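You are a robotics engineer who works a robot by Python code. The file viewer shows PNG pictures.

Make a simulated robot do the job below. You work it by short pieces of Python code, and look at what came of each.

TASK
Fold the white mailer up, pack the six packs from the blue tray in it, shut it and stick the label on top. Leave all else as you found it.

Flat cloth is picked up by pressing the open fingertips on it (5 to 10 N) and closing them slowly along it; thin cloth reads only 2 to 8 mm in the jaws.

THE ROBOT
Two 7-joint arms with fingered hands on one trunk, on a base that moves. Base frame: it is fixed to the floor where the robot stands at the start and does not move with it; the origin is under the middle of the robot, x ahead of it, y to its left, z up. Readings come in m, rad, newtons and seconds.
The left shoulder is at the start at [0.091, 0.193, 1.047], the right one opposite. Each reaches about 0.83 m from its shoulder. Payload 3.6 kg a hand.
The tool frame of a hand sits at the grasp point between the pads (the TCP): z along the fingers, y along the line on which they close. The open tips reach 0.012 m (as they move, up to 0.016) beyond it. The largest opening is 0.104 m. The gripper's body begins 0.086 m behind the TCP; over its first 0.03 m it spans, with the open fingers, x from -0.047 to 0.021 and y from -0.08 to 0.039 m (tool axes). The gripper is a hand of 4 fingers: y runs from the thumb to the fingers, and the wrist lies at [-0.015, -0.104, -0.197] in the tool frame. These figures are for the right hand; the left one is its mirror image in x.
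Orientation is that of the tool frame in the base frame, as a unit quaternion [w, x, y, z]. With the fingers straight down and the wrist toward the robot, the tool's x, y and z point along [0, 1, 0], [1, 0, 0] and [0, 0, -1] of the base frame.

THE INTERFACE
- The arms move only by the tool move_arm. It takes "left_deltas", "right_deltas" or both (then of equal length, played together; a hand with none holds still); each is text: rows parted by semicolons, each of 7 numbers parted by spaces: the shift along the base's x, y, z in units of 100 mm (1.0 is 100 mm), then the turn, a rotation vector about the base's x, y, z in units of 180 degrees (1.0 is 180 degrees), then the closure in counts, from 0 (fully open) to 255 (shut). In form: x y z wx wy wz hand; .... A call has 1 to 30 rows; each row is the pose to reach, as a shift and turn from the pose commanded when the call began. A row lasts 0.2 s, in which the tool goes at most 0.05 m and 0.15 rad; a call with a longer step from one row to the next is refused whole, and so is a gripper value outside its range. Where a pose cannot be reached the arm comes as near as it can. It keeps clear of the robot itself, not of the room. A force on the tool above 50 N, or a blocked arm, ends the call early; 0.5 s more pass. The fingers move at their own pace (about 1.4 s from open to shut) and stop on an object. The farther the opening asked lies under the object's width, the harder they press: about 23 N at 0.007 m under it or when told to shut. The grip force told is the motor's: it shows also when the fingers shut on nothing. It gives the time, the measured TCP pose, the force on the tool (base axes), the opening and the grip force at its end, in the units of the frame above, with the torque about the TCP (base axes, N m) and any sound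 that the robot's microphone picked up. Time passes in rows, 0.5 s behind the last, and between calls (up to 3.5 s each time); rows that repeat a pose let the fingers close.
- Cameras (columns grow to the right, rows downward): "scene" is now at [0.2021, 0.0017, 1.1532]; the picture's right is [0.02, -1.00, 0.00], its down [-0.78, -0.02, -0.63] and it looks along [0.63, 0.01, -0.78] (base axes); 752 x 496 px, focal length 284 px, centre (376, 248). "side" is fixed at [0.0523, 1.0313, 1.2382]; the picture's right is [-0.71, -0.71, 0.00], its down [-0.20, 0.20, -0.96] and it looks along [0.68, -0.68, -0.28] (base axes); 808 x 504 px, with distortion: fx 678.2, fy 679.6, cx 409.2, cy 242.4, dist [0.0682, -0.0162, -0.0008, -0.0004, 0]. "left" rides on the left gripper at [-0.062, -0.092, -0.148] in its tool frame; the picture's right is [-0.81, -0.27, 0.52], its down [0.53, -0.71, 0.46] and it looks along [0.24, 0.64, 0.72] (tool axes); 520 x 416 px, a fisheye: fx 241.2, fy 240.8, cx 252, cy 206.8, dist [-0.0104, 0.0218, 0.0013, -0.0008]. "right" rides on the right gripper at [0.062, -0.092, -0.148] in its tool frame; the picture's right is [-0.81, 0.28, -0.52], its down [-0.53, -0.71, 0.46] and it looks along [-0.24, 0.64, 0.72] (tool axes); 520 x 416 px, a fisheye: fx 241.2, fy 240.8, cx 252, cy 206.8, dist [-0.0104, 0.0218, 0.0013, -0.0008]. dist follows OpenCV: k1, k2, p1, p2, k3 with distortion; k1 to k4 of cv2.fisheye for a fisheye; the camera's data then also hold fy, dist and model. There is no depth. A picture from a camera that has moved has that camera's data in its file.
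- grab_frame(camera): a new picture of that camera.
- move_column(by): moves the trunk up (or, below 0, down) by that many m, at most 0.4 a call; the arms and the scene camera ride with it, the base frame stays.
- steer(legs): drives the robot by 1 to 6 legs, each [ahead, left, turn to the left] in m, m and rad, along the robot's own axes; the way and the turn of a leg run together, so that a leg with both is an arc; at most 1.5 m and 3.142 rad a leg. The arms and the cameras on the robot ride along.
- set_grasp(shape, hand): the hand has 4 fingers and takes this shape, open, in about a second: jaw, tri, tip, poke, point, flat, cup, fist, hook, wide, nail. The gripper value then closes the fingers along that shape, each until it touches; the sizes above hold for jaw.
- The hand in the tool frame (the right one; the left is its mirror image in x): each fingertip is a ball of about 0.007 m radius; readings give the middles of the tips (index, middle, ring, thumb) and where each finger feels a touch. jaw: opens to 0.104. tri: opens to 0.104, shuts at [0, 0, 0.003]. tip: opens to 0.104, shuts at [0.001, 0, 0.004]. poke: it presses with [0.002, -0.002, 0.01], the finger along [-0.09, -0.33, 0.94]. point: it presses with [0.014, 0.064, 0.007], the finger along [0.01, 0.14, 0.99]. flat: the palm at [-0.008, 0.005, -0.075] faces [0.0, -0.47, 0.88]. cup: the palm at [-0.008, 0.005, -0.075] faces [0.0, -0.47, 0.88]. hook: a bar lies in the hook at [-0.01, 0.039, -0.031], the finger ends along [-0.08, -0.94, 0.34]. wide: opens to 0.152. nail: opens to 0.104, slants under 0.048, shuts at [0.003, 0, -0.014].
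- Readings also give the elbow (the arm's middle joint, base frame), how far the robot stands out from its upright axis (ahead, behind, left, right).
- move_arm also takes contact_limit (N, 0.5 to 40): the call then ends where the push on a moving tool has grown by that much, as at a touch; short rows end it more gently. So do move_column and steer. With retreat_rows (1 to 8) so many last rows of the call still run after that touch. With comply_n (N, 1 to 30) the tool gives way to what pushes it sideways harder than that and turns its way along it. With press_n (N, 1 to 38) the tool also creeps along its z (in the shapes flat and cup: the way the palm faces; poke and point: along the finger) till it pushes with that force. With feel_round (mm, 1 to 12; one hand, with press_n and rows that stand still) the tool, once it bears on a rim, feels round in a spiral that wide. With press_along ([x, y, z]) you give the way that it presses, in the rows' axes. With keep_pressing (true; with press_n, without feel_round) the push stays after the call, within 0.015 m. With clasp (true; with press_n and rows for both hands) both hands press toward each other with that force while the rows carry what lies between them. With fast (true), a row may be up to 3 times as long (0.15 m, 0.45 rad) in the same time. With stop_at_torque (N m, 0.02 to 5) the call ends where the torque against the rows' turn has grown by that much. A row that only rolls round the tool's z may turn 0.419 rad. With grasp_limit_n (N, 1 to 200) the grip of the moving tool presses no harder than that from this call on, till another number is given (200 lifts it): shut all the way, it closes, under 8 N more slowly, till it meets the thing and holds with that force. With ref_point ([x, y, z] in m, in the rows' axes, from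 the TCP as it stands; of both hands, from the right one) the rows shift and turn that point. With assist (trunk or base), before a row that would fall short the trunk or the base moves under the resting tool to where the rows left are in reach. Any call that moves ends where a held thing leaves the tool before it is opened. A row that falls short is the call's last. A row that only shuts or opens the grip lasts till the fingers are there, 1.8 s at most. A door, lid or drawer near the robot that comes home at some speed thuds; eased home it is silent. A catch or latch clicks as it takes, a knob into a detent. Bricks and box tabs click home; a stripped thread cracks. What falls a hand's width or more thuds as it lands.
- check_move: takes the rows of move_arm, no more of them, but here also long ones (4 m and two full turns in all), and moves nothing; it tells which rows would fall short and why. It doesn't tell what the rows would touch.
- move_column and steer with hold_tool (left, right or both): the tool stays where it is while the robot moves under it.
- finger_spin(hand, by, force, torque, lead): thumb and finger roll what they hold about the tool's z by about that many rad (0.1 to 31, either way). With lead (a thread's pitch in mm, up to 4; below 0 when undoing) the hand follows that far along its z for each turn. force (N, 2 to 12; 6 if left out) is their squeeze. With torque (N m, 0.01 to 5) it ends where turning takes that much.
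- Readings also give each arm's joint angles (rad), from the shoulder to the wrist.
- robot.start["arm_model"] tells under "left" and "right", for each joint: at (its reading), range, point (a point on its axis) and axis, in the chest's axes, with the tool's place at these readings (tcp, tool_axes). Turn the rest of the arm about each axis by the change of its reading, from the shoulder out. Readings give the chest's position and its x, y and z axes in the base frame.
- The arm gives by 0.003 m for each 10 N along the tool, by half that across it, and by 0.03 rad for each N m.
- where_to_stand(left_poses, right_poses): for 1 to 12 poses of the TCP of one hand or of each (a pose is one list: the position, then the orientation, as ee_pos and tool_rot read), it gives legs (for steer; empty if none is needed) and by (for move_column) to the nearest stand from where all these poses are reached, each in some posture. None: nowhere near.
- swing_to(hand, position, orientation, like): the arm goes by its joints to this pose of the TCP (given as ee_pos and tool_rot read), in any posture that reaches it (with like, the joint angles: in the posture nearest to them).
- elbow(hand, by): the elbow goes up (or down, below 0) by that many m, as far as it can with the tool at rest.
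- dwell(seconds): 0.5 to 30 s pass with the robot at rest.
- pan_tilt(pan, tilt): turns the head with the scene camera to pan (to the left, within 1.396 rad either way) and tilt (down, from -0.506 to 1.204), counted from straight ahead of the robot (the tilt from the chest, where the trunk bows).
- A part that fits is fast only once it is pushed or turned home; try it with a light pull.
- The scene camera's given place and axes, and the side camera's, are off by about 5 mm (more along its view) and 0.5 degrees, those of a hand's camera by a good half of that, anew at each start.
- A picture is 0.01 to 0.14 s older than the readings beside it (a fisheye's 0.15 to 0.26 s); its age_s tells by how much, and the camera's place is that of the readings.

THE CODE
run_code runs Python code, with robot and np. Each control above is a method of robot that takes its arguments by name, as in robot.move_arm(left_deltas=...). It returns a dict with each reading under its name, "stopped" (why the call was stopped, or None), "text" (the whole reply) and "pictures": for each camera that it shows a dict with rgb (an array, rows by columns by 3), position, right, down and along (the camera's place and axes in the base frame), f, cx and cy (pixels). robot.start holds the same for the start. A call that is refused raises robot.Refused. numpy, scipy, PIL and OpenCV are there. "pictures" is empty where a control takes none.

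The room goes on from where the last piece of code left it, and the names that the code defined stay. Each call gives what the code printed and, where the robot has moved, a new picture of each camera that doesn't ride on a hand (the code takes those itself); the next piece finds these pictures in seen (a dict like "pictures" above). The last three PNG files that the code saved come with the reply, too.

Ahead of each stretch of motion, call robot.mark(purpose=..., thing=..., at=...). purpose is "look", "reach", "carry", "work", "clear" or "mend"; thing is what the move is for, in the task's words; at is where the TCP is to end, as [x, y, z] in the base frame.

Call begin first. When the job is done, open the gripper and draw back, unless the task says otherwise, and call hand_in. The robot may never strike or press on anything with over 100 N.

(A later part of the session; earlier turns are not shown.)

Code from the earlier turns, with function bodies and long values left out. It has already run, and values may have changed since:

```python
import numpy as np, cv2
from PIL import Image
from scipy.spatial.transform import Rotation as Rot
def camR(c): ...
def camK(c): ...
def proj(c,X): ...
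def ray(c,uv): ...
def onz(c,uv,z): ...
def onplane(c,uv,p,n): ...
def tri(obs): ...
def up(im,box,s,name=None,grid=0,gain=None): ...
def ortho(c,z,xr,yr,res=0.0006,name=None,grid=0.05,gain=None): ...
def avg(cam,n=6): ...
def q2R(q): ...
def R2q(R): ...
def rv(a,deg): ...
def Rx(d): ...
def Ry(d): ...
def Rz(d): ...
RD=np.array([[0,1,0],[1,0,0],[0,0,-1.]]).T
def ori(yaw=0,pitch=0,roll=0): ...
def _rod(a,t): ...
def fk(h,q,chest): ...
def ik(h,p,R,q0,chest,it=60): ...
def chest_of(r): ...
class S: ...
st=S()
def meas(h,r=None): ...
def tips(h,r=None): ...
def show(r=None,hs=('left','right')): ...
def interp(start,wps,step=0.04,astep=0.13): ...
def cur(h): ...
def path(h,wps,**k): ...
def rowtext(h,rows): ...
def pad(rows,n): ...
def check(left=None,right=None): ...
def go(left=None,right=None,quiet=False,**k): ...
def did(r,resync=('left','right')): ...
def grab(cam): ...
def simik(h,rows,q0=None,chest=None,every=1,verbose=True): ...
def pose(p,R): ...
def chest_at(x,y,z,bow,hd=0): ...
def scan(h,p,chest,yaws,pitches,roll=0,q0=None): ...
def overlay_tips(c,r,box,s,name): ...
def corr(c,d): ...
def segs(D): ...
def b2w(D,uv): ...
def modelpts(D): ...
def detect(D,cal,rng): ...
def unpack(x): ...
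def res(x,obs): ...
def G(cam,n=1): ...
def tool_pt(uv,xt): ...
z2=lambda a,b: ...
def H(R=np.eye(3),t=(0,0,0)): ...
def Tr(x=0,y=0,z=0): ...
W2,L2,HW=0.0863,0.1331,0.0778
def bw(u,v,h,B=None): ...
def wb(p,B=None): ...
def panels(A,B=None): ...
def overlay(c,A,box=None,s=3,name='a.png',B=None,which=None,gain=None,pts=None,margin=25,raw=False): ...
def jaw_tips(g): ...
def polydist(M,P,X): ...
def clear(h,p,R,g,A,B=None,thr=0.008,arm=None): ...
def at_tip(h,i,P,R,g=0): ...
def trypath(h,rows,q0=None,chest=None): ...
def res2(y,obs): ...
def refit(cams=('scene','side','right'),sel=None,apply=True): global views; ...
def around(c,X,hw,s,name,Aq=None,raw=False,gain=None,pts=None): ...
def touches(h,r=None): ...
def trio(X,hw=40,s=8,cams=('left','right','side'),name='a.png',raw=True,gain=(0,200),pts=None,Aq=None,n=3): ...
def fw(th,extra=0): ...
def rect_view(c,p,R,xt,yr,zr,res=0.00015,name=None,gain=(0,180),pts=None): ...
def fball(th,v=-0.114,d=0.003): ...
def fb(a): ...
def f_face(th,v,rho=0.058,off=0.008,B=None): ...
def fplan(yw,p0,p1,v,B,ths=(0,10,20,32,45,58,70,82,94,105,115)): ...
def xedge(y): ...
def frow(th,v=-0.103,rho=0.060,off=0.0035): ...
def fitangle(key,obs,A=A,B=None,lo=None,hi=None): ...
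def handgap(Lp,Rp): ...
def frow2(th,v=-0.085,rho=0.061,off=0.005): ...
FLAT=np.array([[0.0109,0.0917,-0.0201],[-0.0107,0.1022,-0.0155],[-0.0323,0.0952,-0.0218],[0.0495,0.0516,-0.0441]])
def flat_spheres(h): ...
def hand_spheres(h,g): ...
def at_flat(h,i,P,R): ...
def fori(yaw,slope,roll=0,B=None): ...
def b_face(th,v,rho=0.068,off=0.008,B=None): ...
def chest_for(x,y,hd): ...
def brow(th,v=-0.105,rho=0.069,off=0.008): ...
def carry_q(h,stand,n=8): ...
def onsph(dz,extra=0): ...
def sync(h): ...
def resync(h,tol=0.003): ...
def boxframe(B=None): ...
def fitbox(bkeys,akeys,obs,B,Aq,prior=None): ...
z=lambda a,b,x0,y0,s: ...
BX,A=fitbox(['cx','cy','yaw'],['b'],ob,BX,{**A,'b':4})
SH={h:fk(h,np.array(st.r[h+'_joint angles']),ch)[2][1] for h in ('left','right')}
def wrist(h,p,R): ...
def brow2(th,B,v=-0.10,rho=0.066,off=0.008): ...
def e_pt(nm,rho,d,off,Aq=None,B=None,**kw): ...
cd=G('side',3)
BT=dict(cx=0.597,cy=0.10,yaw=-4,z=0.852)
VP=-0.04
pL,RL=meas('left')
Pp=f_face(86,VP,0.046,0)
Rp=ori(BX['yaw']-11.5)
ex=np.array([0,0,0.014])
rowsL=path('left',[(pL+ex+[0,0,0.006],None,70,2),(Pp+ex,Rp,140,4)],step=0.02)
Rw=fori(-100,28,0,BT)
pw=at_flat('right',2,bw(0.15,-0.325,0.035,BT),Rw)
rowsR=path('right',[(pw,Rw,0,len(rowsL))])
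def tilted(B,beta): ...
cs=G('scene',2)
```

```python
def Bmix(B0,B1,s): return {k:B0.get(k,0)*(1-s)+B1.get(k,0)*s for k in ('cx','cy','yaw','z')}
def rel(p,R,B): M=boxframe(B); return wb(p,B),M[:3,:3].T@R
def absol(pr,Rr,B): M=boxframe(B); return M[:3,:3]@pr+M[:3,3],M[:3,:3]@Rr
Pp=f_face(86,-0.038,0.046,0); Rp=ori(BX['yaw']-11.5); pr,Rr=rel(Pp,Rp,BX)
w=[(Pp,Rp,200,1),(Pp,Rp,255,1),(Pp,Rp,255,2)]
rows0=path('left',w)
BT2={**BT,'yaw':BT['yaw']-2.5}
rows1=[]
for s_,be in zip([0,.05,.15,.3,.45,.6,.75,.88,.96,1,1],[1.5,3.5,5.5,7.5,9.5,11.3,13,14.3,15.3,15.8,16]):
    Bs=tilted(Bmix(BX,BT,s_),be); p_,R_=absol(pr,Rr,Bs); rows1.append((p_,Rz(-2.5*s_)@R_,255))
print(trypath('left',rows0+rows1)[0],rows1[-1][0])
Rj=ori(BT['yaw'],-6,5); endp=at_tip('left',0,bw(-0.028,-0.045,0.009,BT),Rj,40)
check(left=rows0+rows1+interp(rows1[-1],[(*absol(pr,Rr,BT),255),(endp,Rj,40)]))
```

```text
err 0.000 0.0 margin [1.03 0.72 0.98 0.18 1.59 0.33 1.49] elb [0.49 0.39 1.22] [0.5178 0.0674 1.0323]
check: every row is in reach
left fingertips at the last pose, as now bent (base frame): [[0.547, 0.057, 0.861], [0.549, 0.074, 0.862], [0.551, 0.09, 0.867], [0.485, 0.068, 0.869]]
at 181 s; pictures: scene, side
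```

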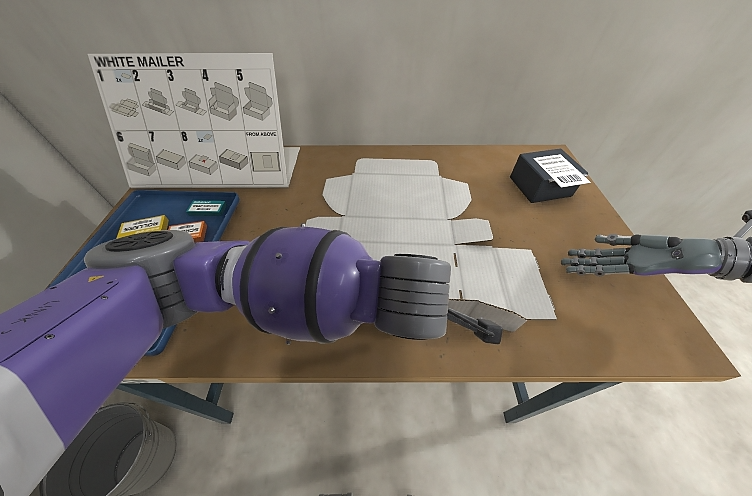

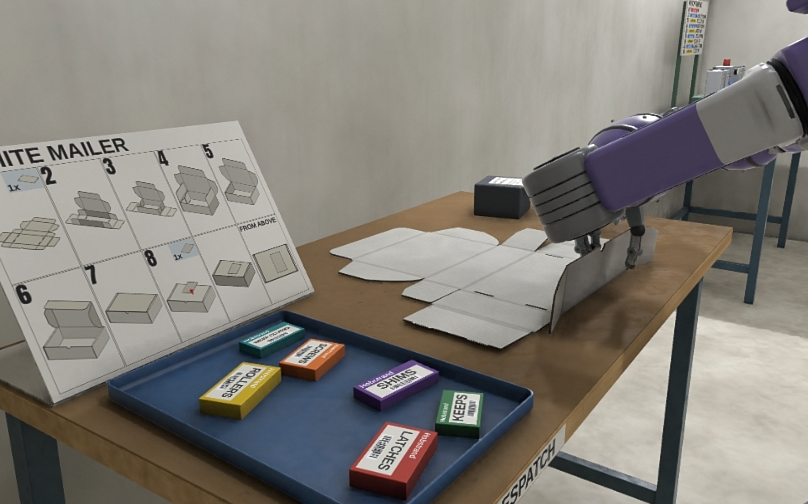

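```python
robot.mark(purpose='carry',thing='white mailer, tilted up by its front wall',at=list(map(float,rows1[-1][0])))
r=go(left=rows0+rows1); print(r['left_fingertips'])
Bt=tilted(BT,16)
cs=G('scene',2); cd=G('side',2); cr=G('right',2)
overlay(cd,A,s=3,name='a.png',B=Bt); overlay(cs,A,s=2,name='b.png',B=Bt); overlay(cr,A,s=3,name='c.png',B=Bt)
```

```text
t 186.2 stopped: None
  left p [0.5193 0.0661 1.0306] F [-0.6, 0.5, -1.2] T [0.0, -0.05, 0.04] w 0.0 gf 22.8 q [1.752, 0.415, -1.279, 2.323, 1.199, -1.723, 1.337]
  extra {'left_touch': [[-0.0075, -0.0006, 0.004], [0.0094, -0.0043, 0.0026], [0.0265, -0.0071, 0.0006], [-0.0003, -0.0056, 0.002]], "left joints allow a turn about the tool's z of": [4.014, -2.443]}
[[-0.0073, 0.0032, 0.0041], [0.0102, 0.0016, 0.0012], [0.0268, -0.0003, -0.0004], [-0.0021, -0.0101, 0.002]]
at 186 s; pictures: scene, side, a.png, b.png, c.png
```

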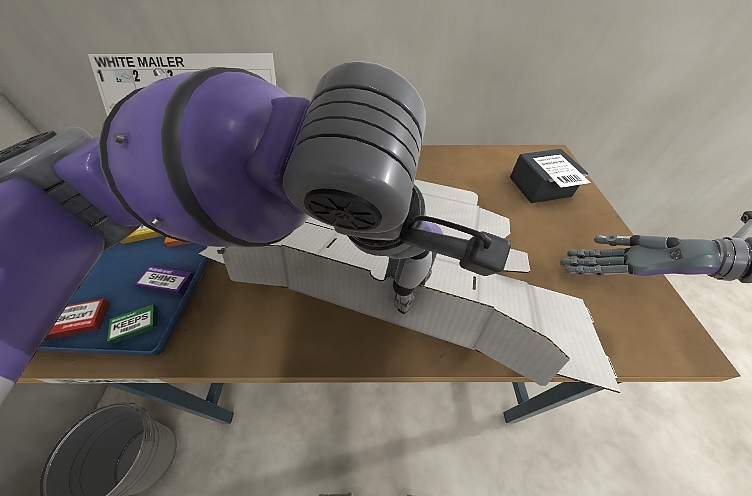

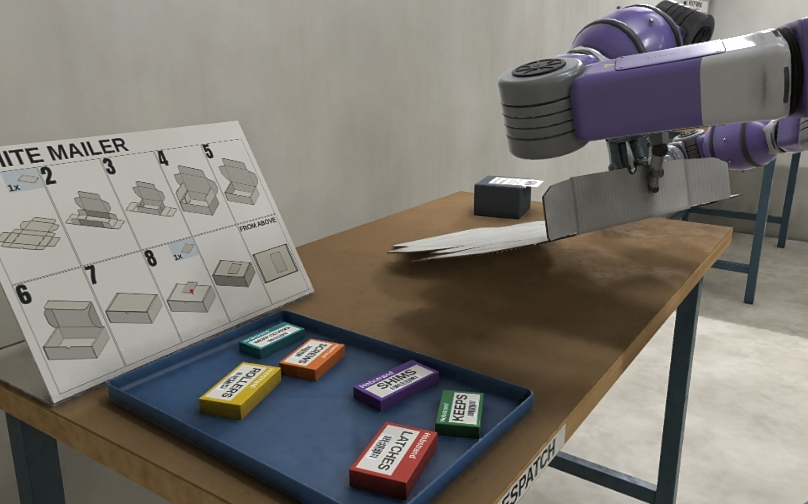

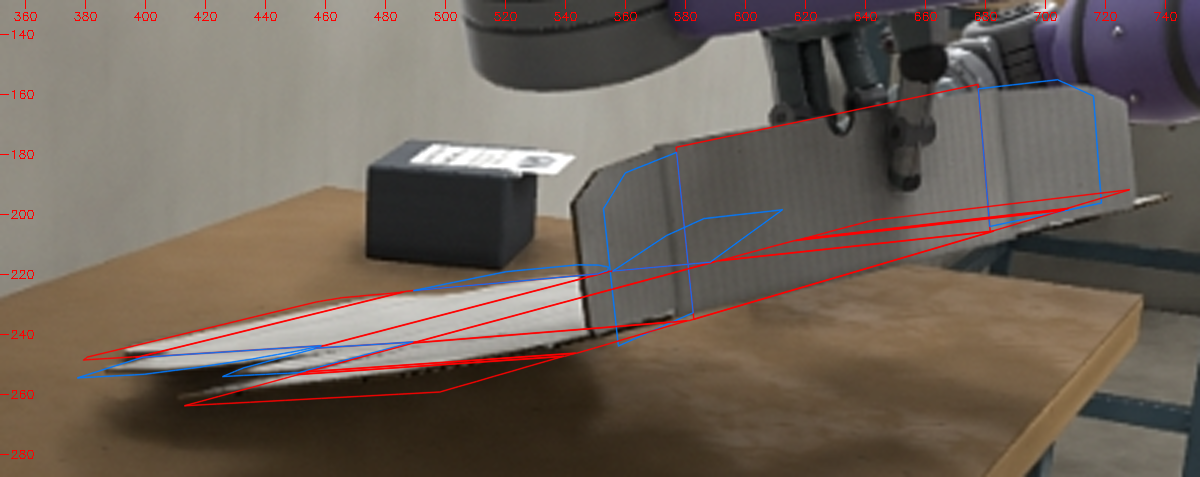

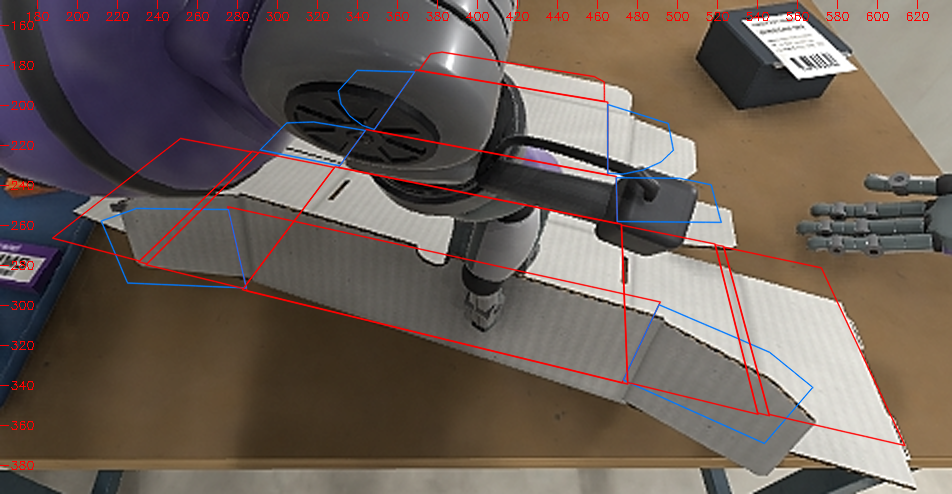

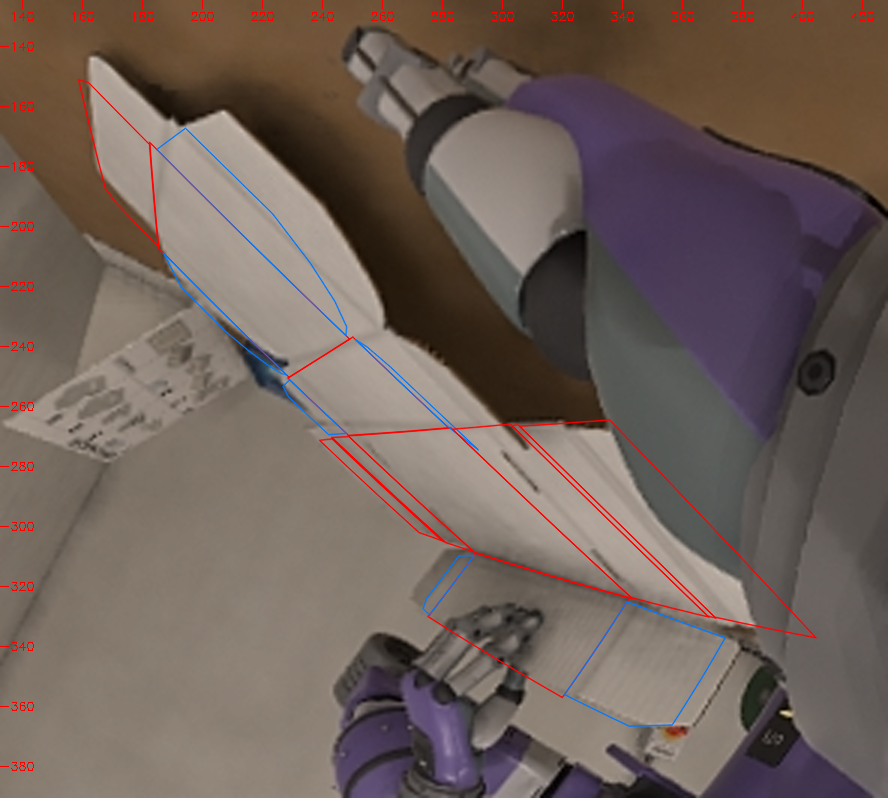

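```python
obs=[(cs,'ir',3,(618,392)),(cs,'ir',2,(582,296.5)),(cs,'f',0,(473.5,349)),(cs,'f',1,(491.5,306)),(cs,'f',3,(284,286)),(cs,'il',3,(198,253.5)),(cs,'ebr',4,(529,270)),(cs,'ebr',3,(526,252.5)),(cs,'dr',5,(507,217.5)),
(cd,'ir',3,(742,194)),(cd,'il',2,(411.5,261.5)),(cd,'f',3,(577.5,235.5)),(cd,'f',2,(570.5,177)),(cd,'f',0,(689,206)),(cd,'f',1,(685,157.5))]
Bn,An=fitbox(['cx','cy','z','yaw','pitch','roll'],['f','b','ebr'],obs,{**Bt,'roll':0},A)
overlay(cd,An,s=3,name='a.png',B=Bn); overlay(cs,An,s=2,name='b.png',B=Bn); overlay(cr,An,s=3,name='c.png',B=Bn)
print(panels(An,Bn)['tuck'][2].round(3)); print(rel(*meas('left'),Bn)[0].round(4))
```

```text
{'cx': 0.5908, 'cy': 0.0945, 'z': 0.9619, 'yaw': -8.5359, 'pitch': 17.042, 'roll': -0.1824} {'f': 86.3, 'b': 1.4, 'ebr': 12.5} [ 0.4 -0.2 -0.6  0.5 -2.5 -1.6 -0.1  0.5  3.3  1.8 -0.9  2.6  0.7  1.2  0.4 -0.8  0.7  0.6  0.3 -0.4 -1.  -0.4 -0.2 -1.6  0.3 -0.1 -0.6  1.  -1.4 -0.2]
[[ 0.89  -0.069  0.871]
 [ 0.947 -0.077  0.854]
 [ 0.961 -0.066  0.851]
 [ 0.992  0.14   0.85 ]
 [ 0.982  0.154  0.854]
 [ 0.924  0.163  0.87 ]]
[-0.0837 -0.0389  0.0461]
at 186 s; pictures: a.png, b.png, c.png
```

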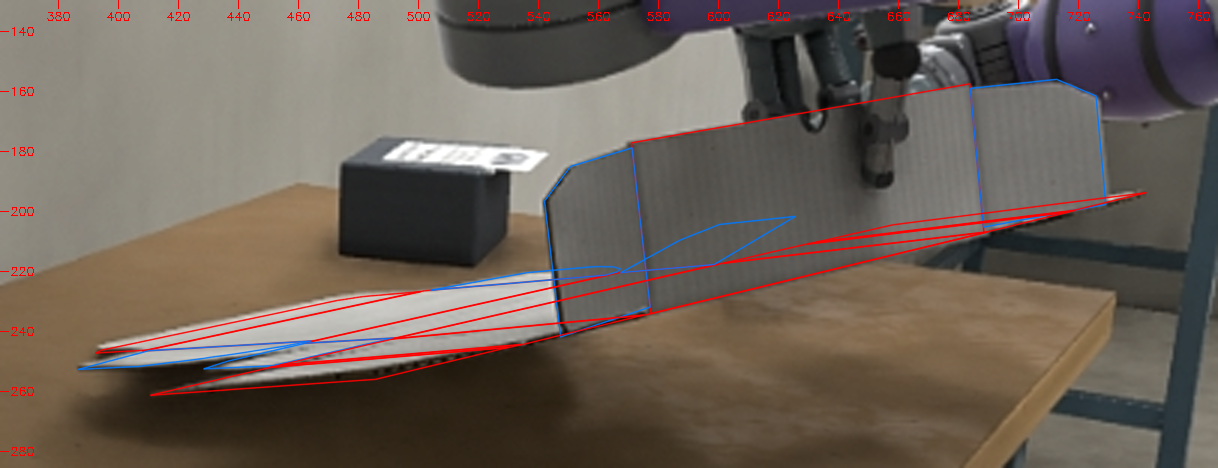

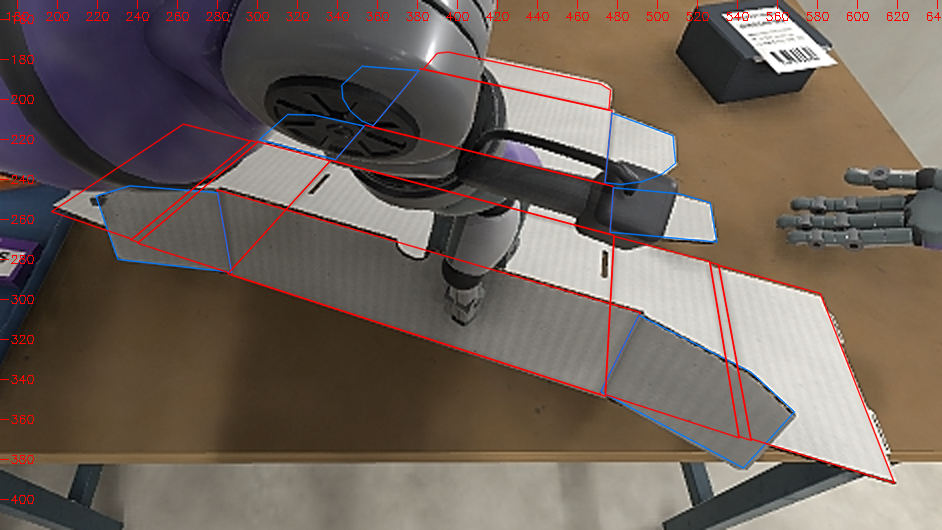

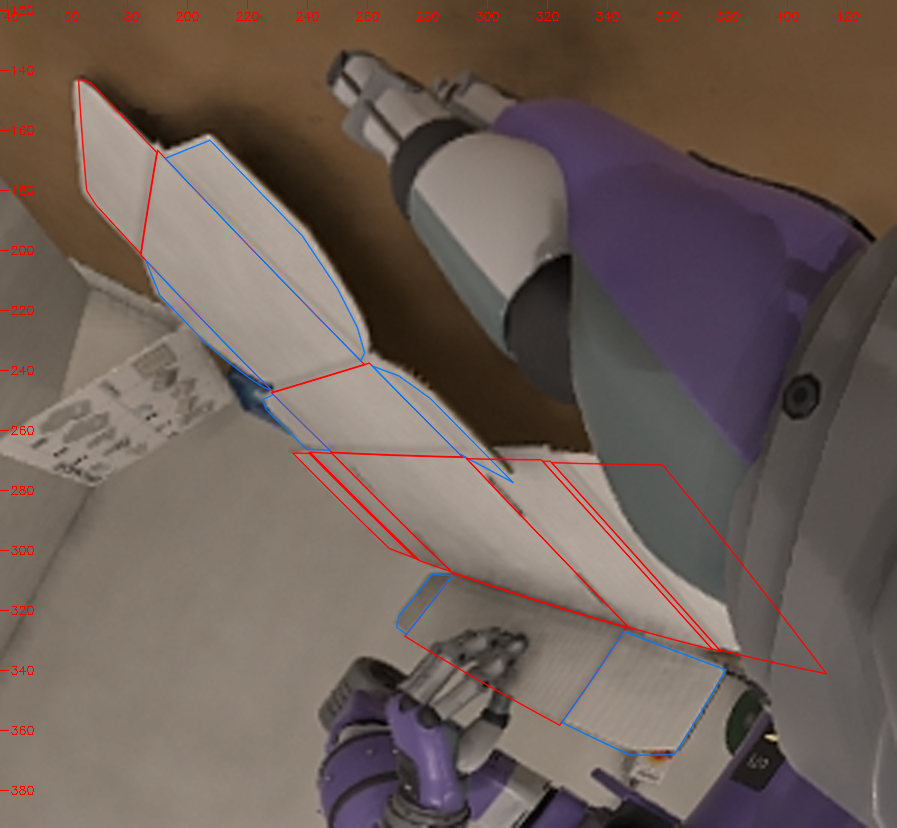

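```python
c0=bw(-W2,0,0,Bn); print(c0)
BT=dict(cx=0.609,cy=0.092,yaw=-8.5,z=0.852)
shift=(bw(-W2,0,0,BT)-c0)*[1,1,0]; print(shift, 'overhang',[round(0.483-0.2085*c[1]-c[0],3) for c in (bw(-0.0815,-0.293,0,BT),bw(-W2,-L2,0,BT))])
Bs={**Bn,'cx':Bn['cx']+shift[0],'cy':Bn['cy']+shift[1]}
Ri=fori(-99,16,13,BT)
w=[(at_flat('right',2,bw(0.151,-0.245,0.022,BT),fori(-99,19,13,BT)),fori(-99,19,13,BT),0),(at_flat('right',2,bw(0.151,-0.2,0.018,BT),Ri),Ri,0),(at_flat('right',2,bw(0.151,-0.092,0.018,BT),Ri),Ri,0)]
rowsR=path('right',w,step=0.025); print(len(rowsR),trypath('right',rowsR)[0])
pL,RL=st.cmd['left']; rowsL=path('left',[(pL+shift,RL,255,3)])
for i,(p_,R_,g_) in enumerate(rowsR): print(i,wb(p_+R_@FLAT[2],BT).round(3),clear('right',p_,R_,0,An,Bs if i>3 else Bn,thr=0.012),np.linalg.norm(wrist('right',p_,R_)-SH['right']).round(3),wrist('right',p_,R_).round(3))
```

```text
[0.5092 0.1068 0.9872]
[ 0.0145 -0.002  -0.    ] overhang [np.float64(0.037), np.float64(-0.015)]
10 err 0.000 0.0 margin [1.81 1.24 2.   1.   2.31 0.65 1.25] elb [ 0.42 -0.35  1.02]
0 [ 0.158 -0.286  0.03 ]  0.551 [ 0.677 -0.452  0.992]
1 [ 0.154 -0.265  0.026]  0.545 [ 0.67  -0.435  0.974]
2 [ 0.151 -0.245  0.022] index/table:12 middle/table:9 0.539 [ 0.662 -0.418  0.956]
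3 [ 0.151 -0.222  0.02 ] index/table:9 middle/table:8 0.535 [ 0.665 -0.398  0.947]
4 [ 0.151 -0.2    0.018] index/table:7 middle/table:6 0.532 [ 0.668 -0.378  0.939]
5 [ 0.151 -0.178  0.018] index/table:7 middle/table:6 0.526 [ 0.671 -0.356  0.939]
6 [ 0.151 -0.157  0.018] index/table:7 middle/table:6 0.52 [ 0.674 -0.335  0.939]
7 [ 0.151 -0.135  0.018] thumb/dr:11 index/table:7 middle/table:6 0.515 [ 0.677 -0.313  0.939]
8 [ 0.151 -0.114  0.018] thumb/dr:3 index/table:7 middle/table:6 0.51 [ 0.68  -0.292  0.939]
9 [ 0.151 -0.092  0.018] palm/ebr:4 thumb/dr:-4 index/table:7 middle/table:6 0.507 [ 0.684 -0.271  0.939]
at 186 s; pictures: none, as the robot has not moved
```

```python
rowsL=path('left',[(pL+shift+[0.003,0,0.012],RL,255,4)])
robot.mark(purpose='reach',thing='back wall of the mailer, from below',at=list(map(float,rowsR[-1][0])))
r=go(left=rowsL,right=rowsR); print(np.array([wb(t,BT) for t in tips('right')]).round(4))
Bs={**Bs,'pitch':18.4,'z':Bs['z']+0.0098}
cs=G('scene',2); cd=G('side',2); cr=G('right',2)
overlay(cs,An,s=2,name='b.png',B=Bs); Image.fromarray(cr['rgb'].astype(np.uint8)).resize((1040,832)).save('c.png')
```

```text
t 189.4 stopped: None
  left p [0.5362 0.0644 1.0428] F [0.2, 0.8, -1.4] T [0.02, -0.01, 0.04] w 0.0 gf 22.8 q [1.777, 0.4, -1.255, 2.257, 1.229, -1.721, 1.288]
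  right p [ 0.7816 -0.0712  0.9532] F [-0.8, -0.5, -0.8] T [0.0, -0.02, -0.02] w 0.0959 gf 0.0 q [0.728, 0.838, -0.552, 1.353, -0.567, 0.866, -1.585]
  extra {'left_touch': [[-0.0062, -0.0008, 0.0039], [0.0049, -0.0027, 0.0024], [0.0261, -0.0064, -0.0011], [0.0002, -0.0046, 0.0028]], "left joints allow a turn about the tool's z of": [3.84, -2.443], "right joints allow a turn about the tool's z of": [0.873, -1.396]}
[[ 0.1927 -0.1054  0.0068]
 [ 0.1723 -0.0893  0.0069]
 [ 0.1505 -0.0926  0.0149]
 [ 0.2164 -0.15    0.0208]]
at 189 s; pictures: scene, side, b.png, c.png
```

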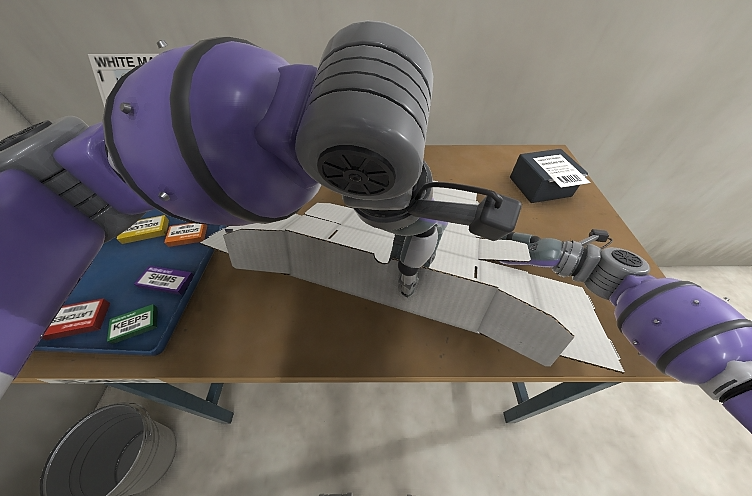

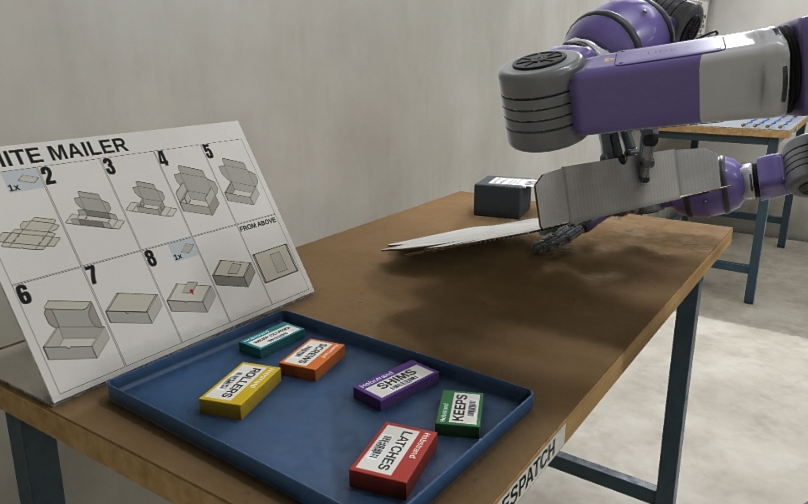

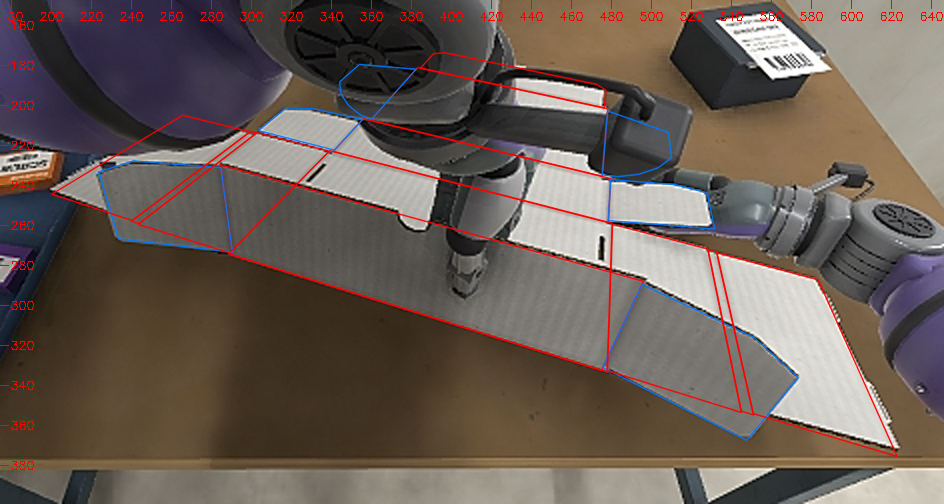

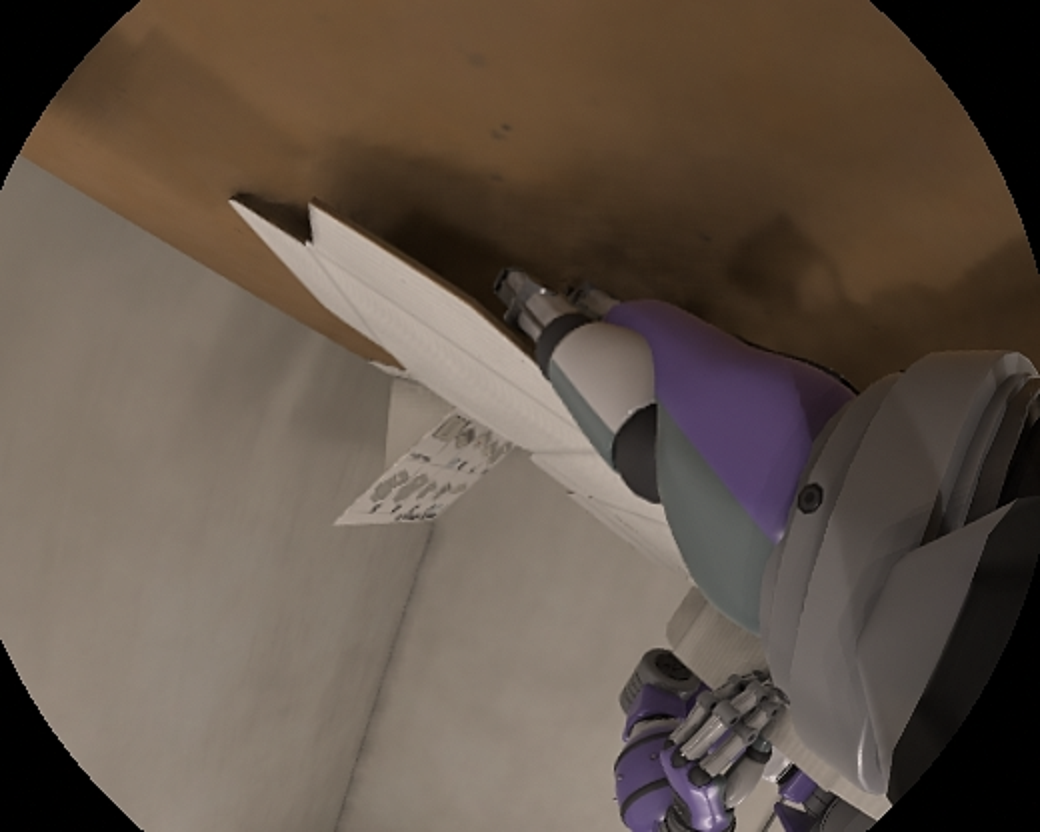

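```python
pr2,Rr2=rel(pL,RL,Bn)
def front_up(B,beta,hf):
    "front crease over its flat place at height hf, floor pitched by beta"
    b=np.radians(beta); c=bw(-W2+W2*np.cos(b),0,hf-W2*np.sin(b),B); return dict(cx=c[0],cy=c[1],z=c[2],yaw=B['yaw'],pitch=beta)
rowsL=[]
for hf in (0.135,0.115,0.092,0.07,0.048,0.028,0.013,0.004,0.001):
    be=np.degrees(np.arctan2(hf-0.04,0.235)) if hf<0.085 else np.degrees(np.arcsin(hf/0.47))
    Bq=front_up(BT,be,hf); rowsL.append((*absol(pr2,Rr2,Bq),255)); print(hf,round(be,1),rowsL[-1][0].round(3))
print(st.cmd['left'][0],trypath('left',rowsL)[0])
robot.mark(purpose='carry',thing='white mailer, set down on the table',at=list(map(float,rowsL[-1][0])))
r=go(left=rowsL); show(r,['right'])
cs=G('scene',2); cd=G('side',2); cr=G('right',2)
overlay(cs,A,s=2,name='b.png',B=Bq); overlay(cd,A,s=3,name='a.png',B=Bq)
```

```text
0.135 16.7 [0.532 0.065 1.032]
0.115 14.2 [0.53  0.066 1.013]
0.092 11.3 [0.528 0.066 0.99 ]
0.07 7.3 [0.524 0.066 0.969]
0.048 1.9 [0.52  0.067 0.947]
0.028 -2.9 [0.516 0.068 0.927]
0.013 -6.6 [0.513 0.068 0.912]
0.004 -8.7 [0.511 0.068 0.903]
0.001 -9.4 [0.511 0.068 0.9  ]
[0.5353 0.0654 1.0443] err 0.000 0.0 margin [1.17 0.82 0.67 0.01 1.65 0.33 1.43] elb [0.46 0.4  1.09]
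t 191.7 stopped: None
  left p [0.5114 0.067  0.898 ] F [0.3, 0.3, 1.2] T [0.04, -0.04, 0.03] w 0.0 gf 23.0 q [1.429, 0.508, -1.822, 2.48, 0.058, -1.613, 1.471]
  extra {'left_touch': [[-0.0067, -0.0019, 0.0037], [0.0075, -0.0046, 0.003], [0.0264, -0.0081, -0.0017], [0.0018, -0.006, 0.0032]], "left joints allow a turn about the tool's z of": [1.571, -0.349]}
t 191.7 stopped: None
  right p [ 0.7816 -0.0715  0.9528] F [0.5, -1.0, -1.2] T [-0.02, -0.04, -0.01] w 0.0959 gf 0.0 q [0.728, 0.834, -0.552, 1.347, -0.567, 0.869, -1.588]
  extra {'left_touch': [[-0.0067, -0.0019, 0.0037], [0.0075, -0.0046, 0.003], [0.0264, -0.0081, -0.0017], [0.0018, -0.006, 0.0032]], "left joints allow a turn about the tool's z of": [1.571, -0.349]}
at 192 s; pictures: scene, side, b.png, a.png
```

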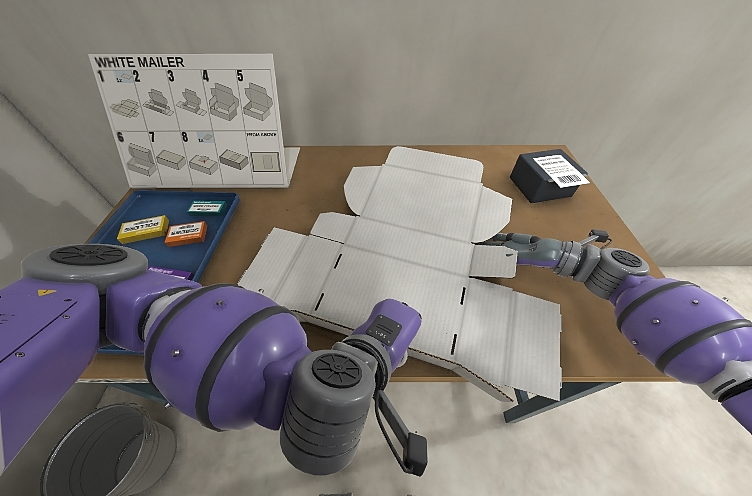

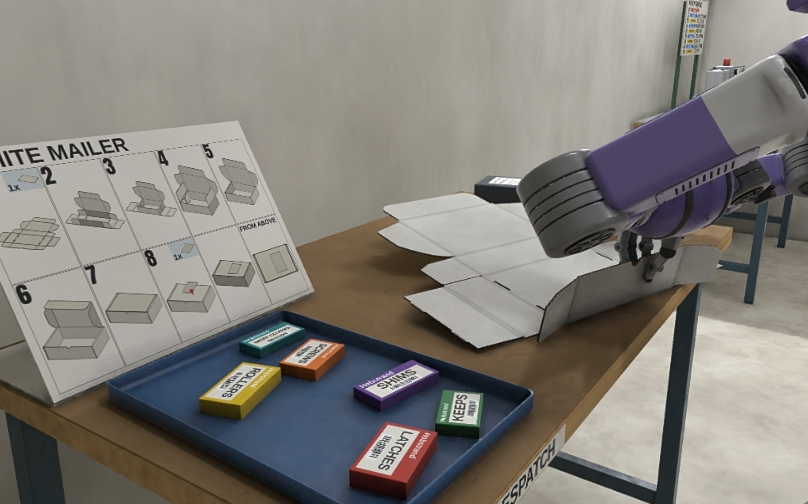

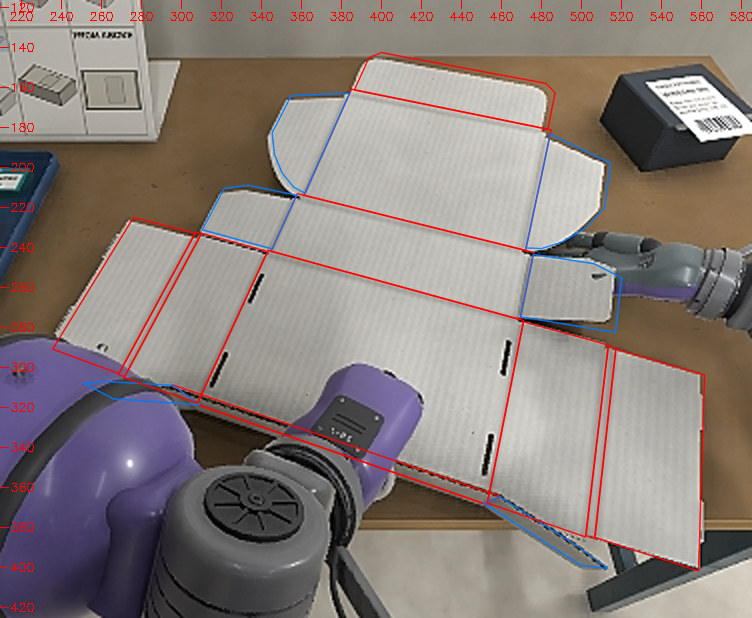

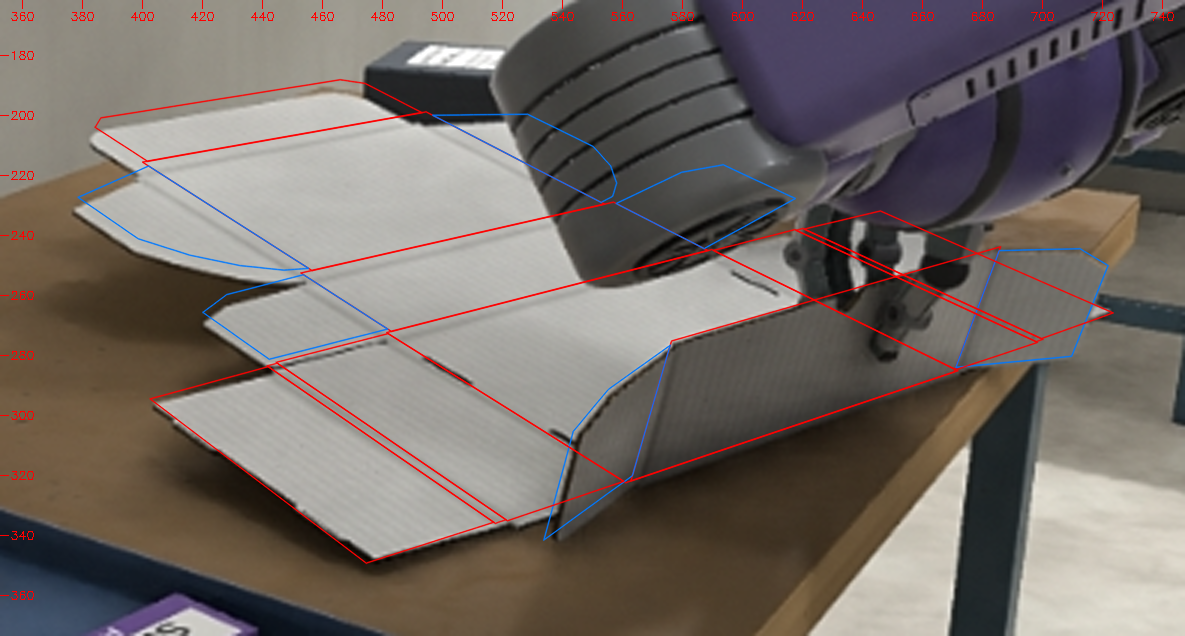

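```python
Rj=ori(BT['yaw'],-6,5); G0=30
endp=at_tip('left',0,bw(-0.031,-0.047,0.009,BT),Rj,G0)
print(wb(endp,BT).round(4),clear('left',endp,Rj,G0,A,BT))
p0,R0=st.cmd['left']; rowsL=[]
vv=Rot.from_matrix(Rj@R0.T).as_rotvec()
for s_,g_,dh in zip([0,.12,.3,.5,.7,.88,1,1,1],[200,165,130,95,60,30,30,30,30],[.033,.029,.024,.019,.015,.012,.007,.001,-.005]):
    p_=p0*(1-s_)+endp*s_; p_[2]=endp[2]+dh; rowsL.append((p_,Rot.from_rotvec(vv*s_).as_matrix()@R0,g_))
print(p0[2]-endp[2],trypath('left',rowsL)[0])
robot.mark(purpose='work',thing='floor of the mailer, held down',at=list(map(float,endp)))
r=go(left=rowsL); show(r,['right'])
if not r['stopped']:
    r=go(left=[cur('left')]*5,press_n=27,keep_pressing=True); show(r,['right'])
print(np.array([wb(t,BT) for t in tips('left')]).round(4))
cs=G('scene',2); cd=G('side',2)
overlay(cs,{**A,'b':28},s=2,name='b.png',B=BT); overlay(cd,{**A,'b':28},s=3,name='a.png',B=BT)
```

```text
[-0.0827 -0.0413  0.0181] index/floor:1 middle/floor:1 ring/floor:7 index/table:3 middle/table:4
0.029591080350584775 err 0.006 0.6 margin [1.56 0.76 0.83 0.03 2.43 0.23 1.53] elb [0.46 0.36 1.06]
t 194.0 stopped: None
  left p [0.5233 0.0612 0.8706] F [-3.6, 0.5, 19.3] T [-0.01, -0.92, 0.0] w 0.0933 gf 0.1 q [1.415, 0.356, -1.681, 2.267, 0.403, -1.74, 1.484]
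  extra {'left_touch': [None, [0.0071, 0.0501, 0.0115], None, None], 'right_touch': [None, [-0.0072, 0.1084, -0.0247], [-0.0329, 0.078, -0.0378], None], "left joints allow a turn about the tool's z of": [4.363, -0.349]}
t 194.0 stopped: None
  right p [ 0.7795 -0.0721  0.9526] F [1.7, -2.2, -3.4] T [-0.16, -0.31, 0.05] w 0.0959 gf 0.1 q [0.728, 0.834, -0.55, 1.346, -0.571, 0.869, -1.597]
  extra {'left_touch': [None, [0.0071, 0.0501, 0.0115], None, None], 'right_touch': [None, [-0.0072, 0.1084, -0.0247], [-0.0329, 0.078, -0.0378], None], "left joints allow a turn about the tool's z of": [4.363, -0.349]}
t 195.6 stopped: None
  left p [0.5215 0.0604 0.8705] F [-10.7, 2.9, 29.8] T [0.0, -1.42, 0.12] w 0.0927 gf 0.1 q [1.41, 0.354, -1.693, 2.276, 0.372, -1.749, 1.494]
  extra {'left_mean force': [-6.64, 1.73, 26.62], 'left_still pressing with': 27, 'left_touch': [[-0.0084, 0.0573, 0.0099], [0.0077, 0.0515, 0.0116], None, None], 'right_mean force': [3.77, -1.79, -4.67], 'right_touch': [None, [-0.0056, 0.1097, -0.0248], [-0.0344, 0.0781, -0.0398], None], "left joints allow a turn about the tool's z of": [4.363, -1.396]}
t 195.6 stopped: None
  right p [ 0.779  -0.072   0.9531] F [4.0, -2.2, -5.0] T [-0.22, -0.59, -0.02] w 0.0959 gf 0.0 q [0.728, 0.833, -0.548, 1.342, -0.574, 0.867, -1.607]
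  extra {'left_mean force': [-6.64, 1.73, 26.62], 'left_still pressing with': 27, 'left_touch': [[-0.0084, 0.0573, 0.0099], [0.0077, 0.0515, 0.0116], None, None], 'right_mean force': [3.77, -1.79, -4.67], 'right_touch': [None, [-0.0056, 0.1097, -0.0248], [-0.0344, 0.0781, -0.0398], None], "left joints allow a turn about the tool's z of": [4.363, -1.396]}
[[-0.0285 -0.0496  0.011 ]
 [-0.0313 -0.0325  0.0122]
 [-0.0288 -0.0168  0.0176]
 [-0.1365 -0.044   0.0183]]
at 196 s; pictures: scene, side, b.png, a.png
```

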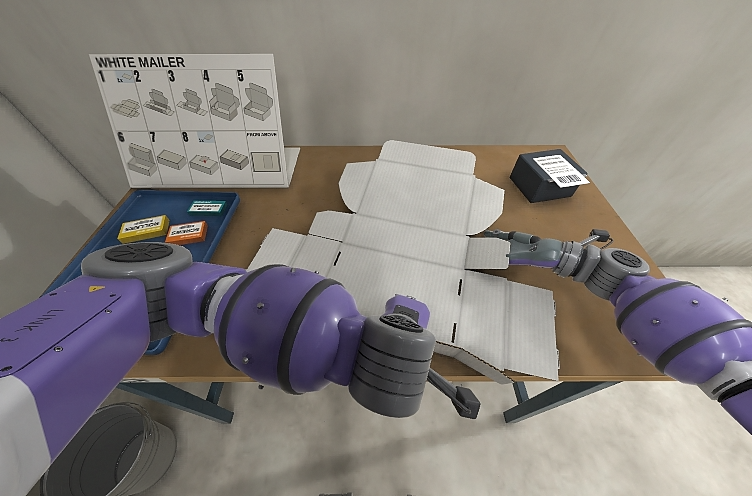

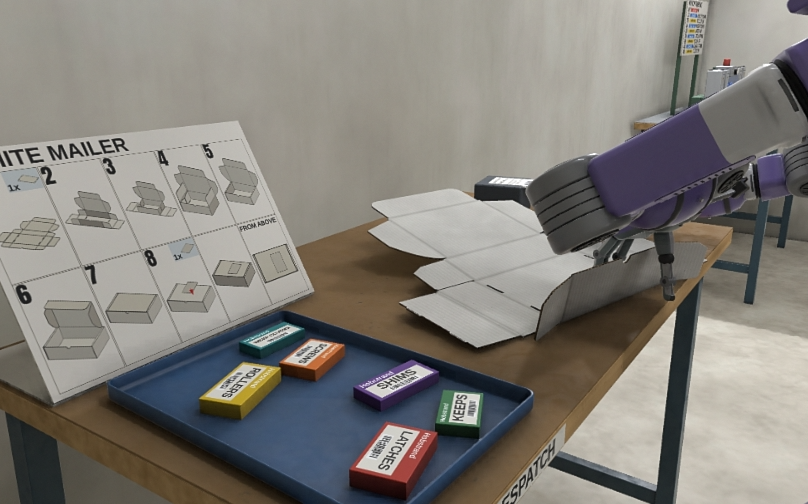

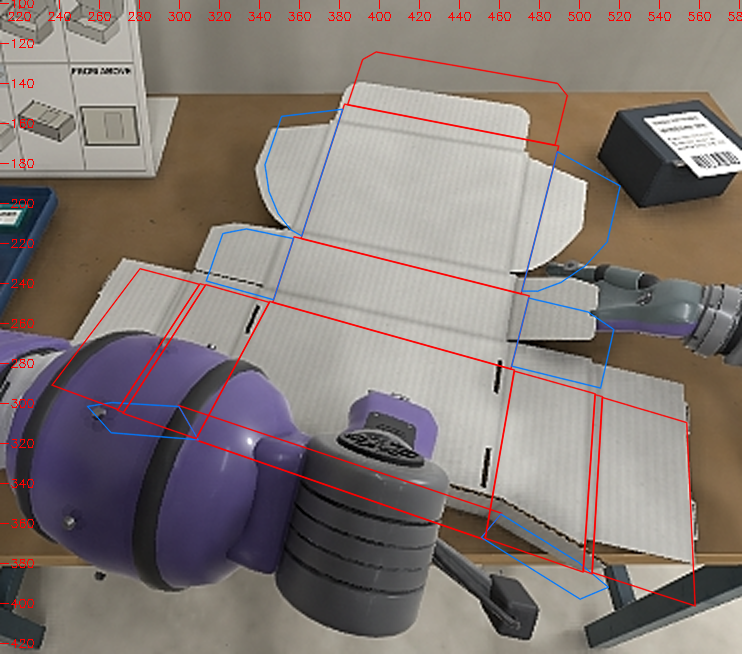

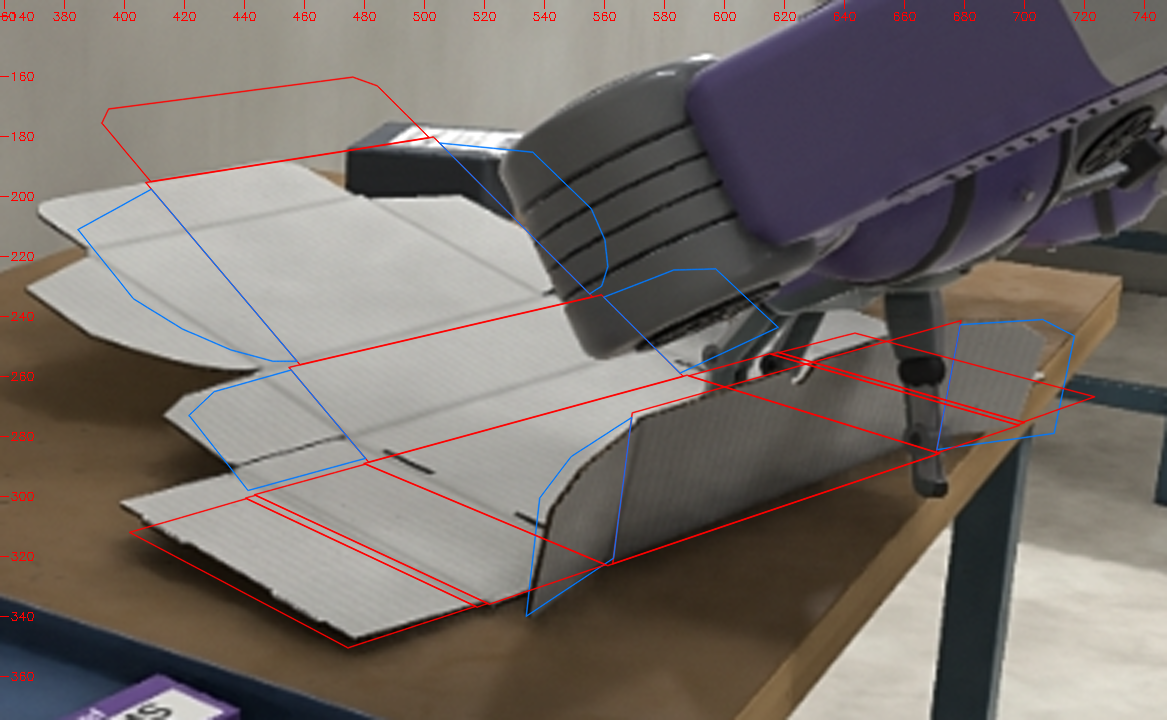

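```python
obs=[(cs,'ir',3,(555,380)),(cs,'ir',2,(551.5,290.5)),(cs,'floor',1,(463.5,269)),(cs,'b',1,(466,235)),(cs,'il',2,(272,228)),(cs,'floor',2,(342,241)),(cs,'b',2,(353,213)),(cs,'dr',5,(503.5,190.5)),(cs,'lid',1,(473,174.5)),(cs,'lid',2,(380,157.5)),(cs,'f',1,(461.5,348.5)),(cs,'ebr',4,(506.5,268.5)),
(cd,'il',3,(476.7,347)),(cd,'il',2,(398.7,302)),(cd,'floor',2,(473.4,280)),(cd,'b',2,(445.7,257.7)),(cd,'dl',5,(367.4,230)),(cd,'f',2,(571.7,273.4))]
Bn,An=fitbox(['cx','cy','z','yaw','pitch','roll'],['f','b','lid','ebr'],obs,{**BT,'roll':0,'pitch':-4},{**A,'b':10})
overlay(cd,An,s=3,name='a.png',B=Bn); overlay(cs,An,s=2,name='b.png',B=Bn)
print('front crease',bw(-W2,0,0,Bn)); 
Bf=dict(cx=Bn['cx'],cy=Bn['cy'],yaw=Bn['yaw'],z=0.852)
print('R tips',np.array([wb(t,Bf) for t in tips('right')]).round(4)); print('L tips',np.array([wb(t,Bf) for t in tips('left')]).round(4))
print([wb(t,Bf).round(4) for t in touches('right') if t is not None])
```

```text
{'cx': 0.6227, 'cy': 0.0962, 'z': 0.8604, 'yaw': -4.9829, 'pitch': -5.2199, 'roll': 0.6131} {'f': 83.3, 'b': 7.7, 'lid': -0.0, 'ebr': 29.6} [-0.   0.3 -1.9  0.3  1.4  0.4  2.2  1.1  0.5 -0.3 -1.6  0.2 -0.3 -0.9 -0.4 -0.1  1.1  0.4 -4.   0.5  0.8 -0.2  0.9 -0.3 -0.1  1.8 -0.7  0.6 -0.3 -0.7 -2.5
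 -0.1 -0.2 -0.4  0.9 -0.9]
front crease [0.5371 0.1037 0.8525]
R tips [[ 0.1721 -0.1243  0.0064]
 [ 0.1523 -0.1077  0.0065]
 [ 0.1312 -0.1101  0.0133]
 [ 0.1918 -0.1717  0.0219]]
L tips [[-0.0448 -0.0532  0.011 ]
 [-0.0465 -0.0359  0.0122]
 [-0.0431 -0.0204  0.0176]
 [-0.1522 -0.041   0.0183]]
Traceback (most recent call last):
  File "code88", line 8, in <module>
    print([wb(t,Bf).round(4) for t in touches('right') if t is not None])
           ~~^^^^^^
numpy._core._exceptions._UFuncNoLoopError: ufunc 'subtract' did not contain a loop with signature matching types (dtype('<U6'), dtype('float64')) -> None
at 196 s; pictures: a.png, b.png
```

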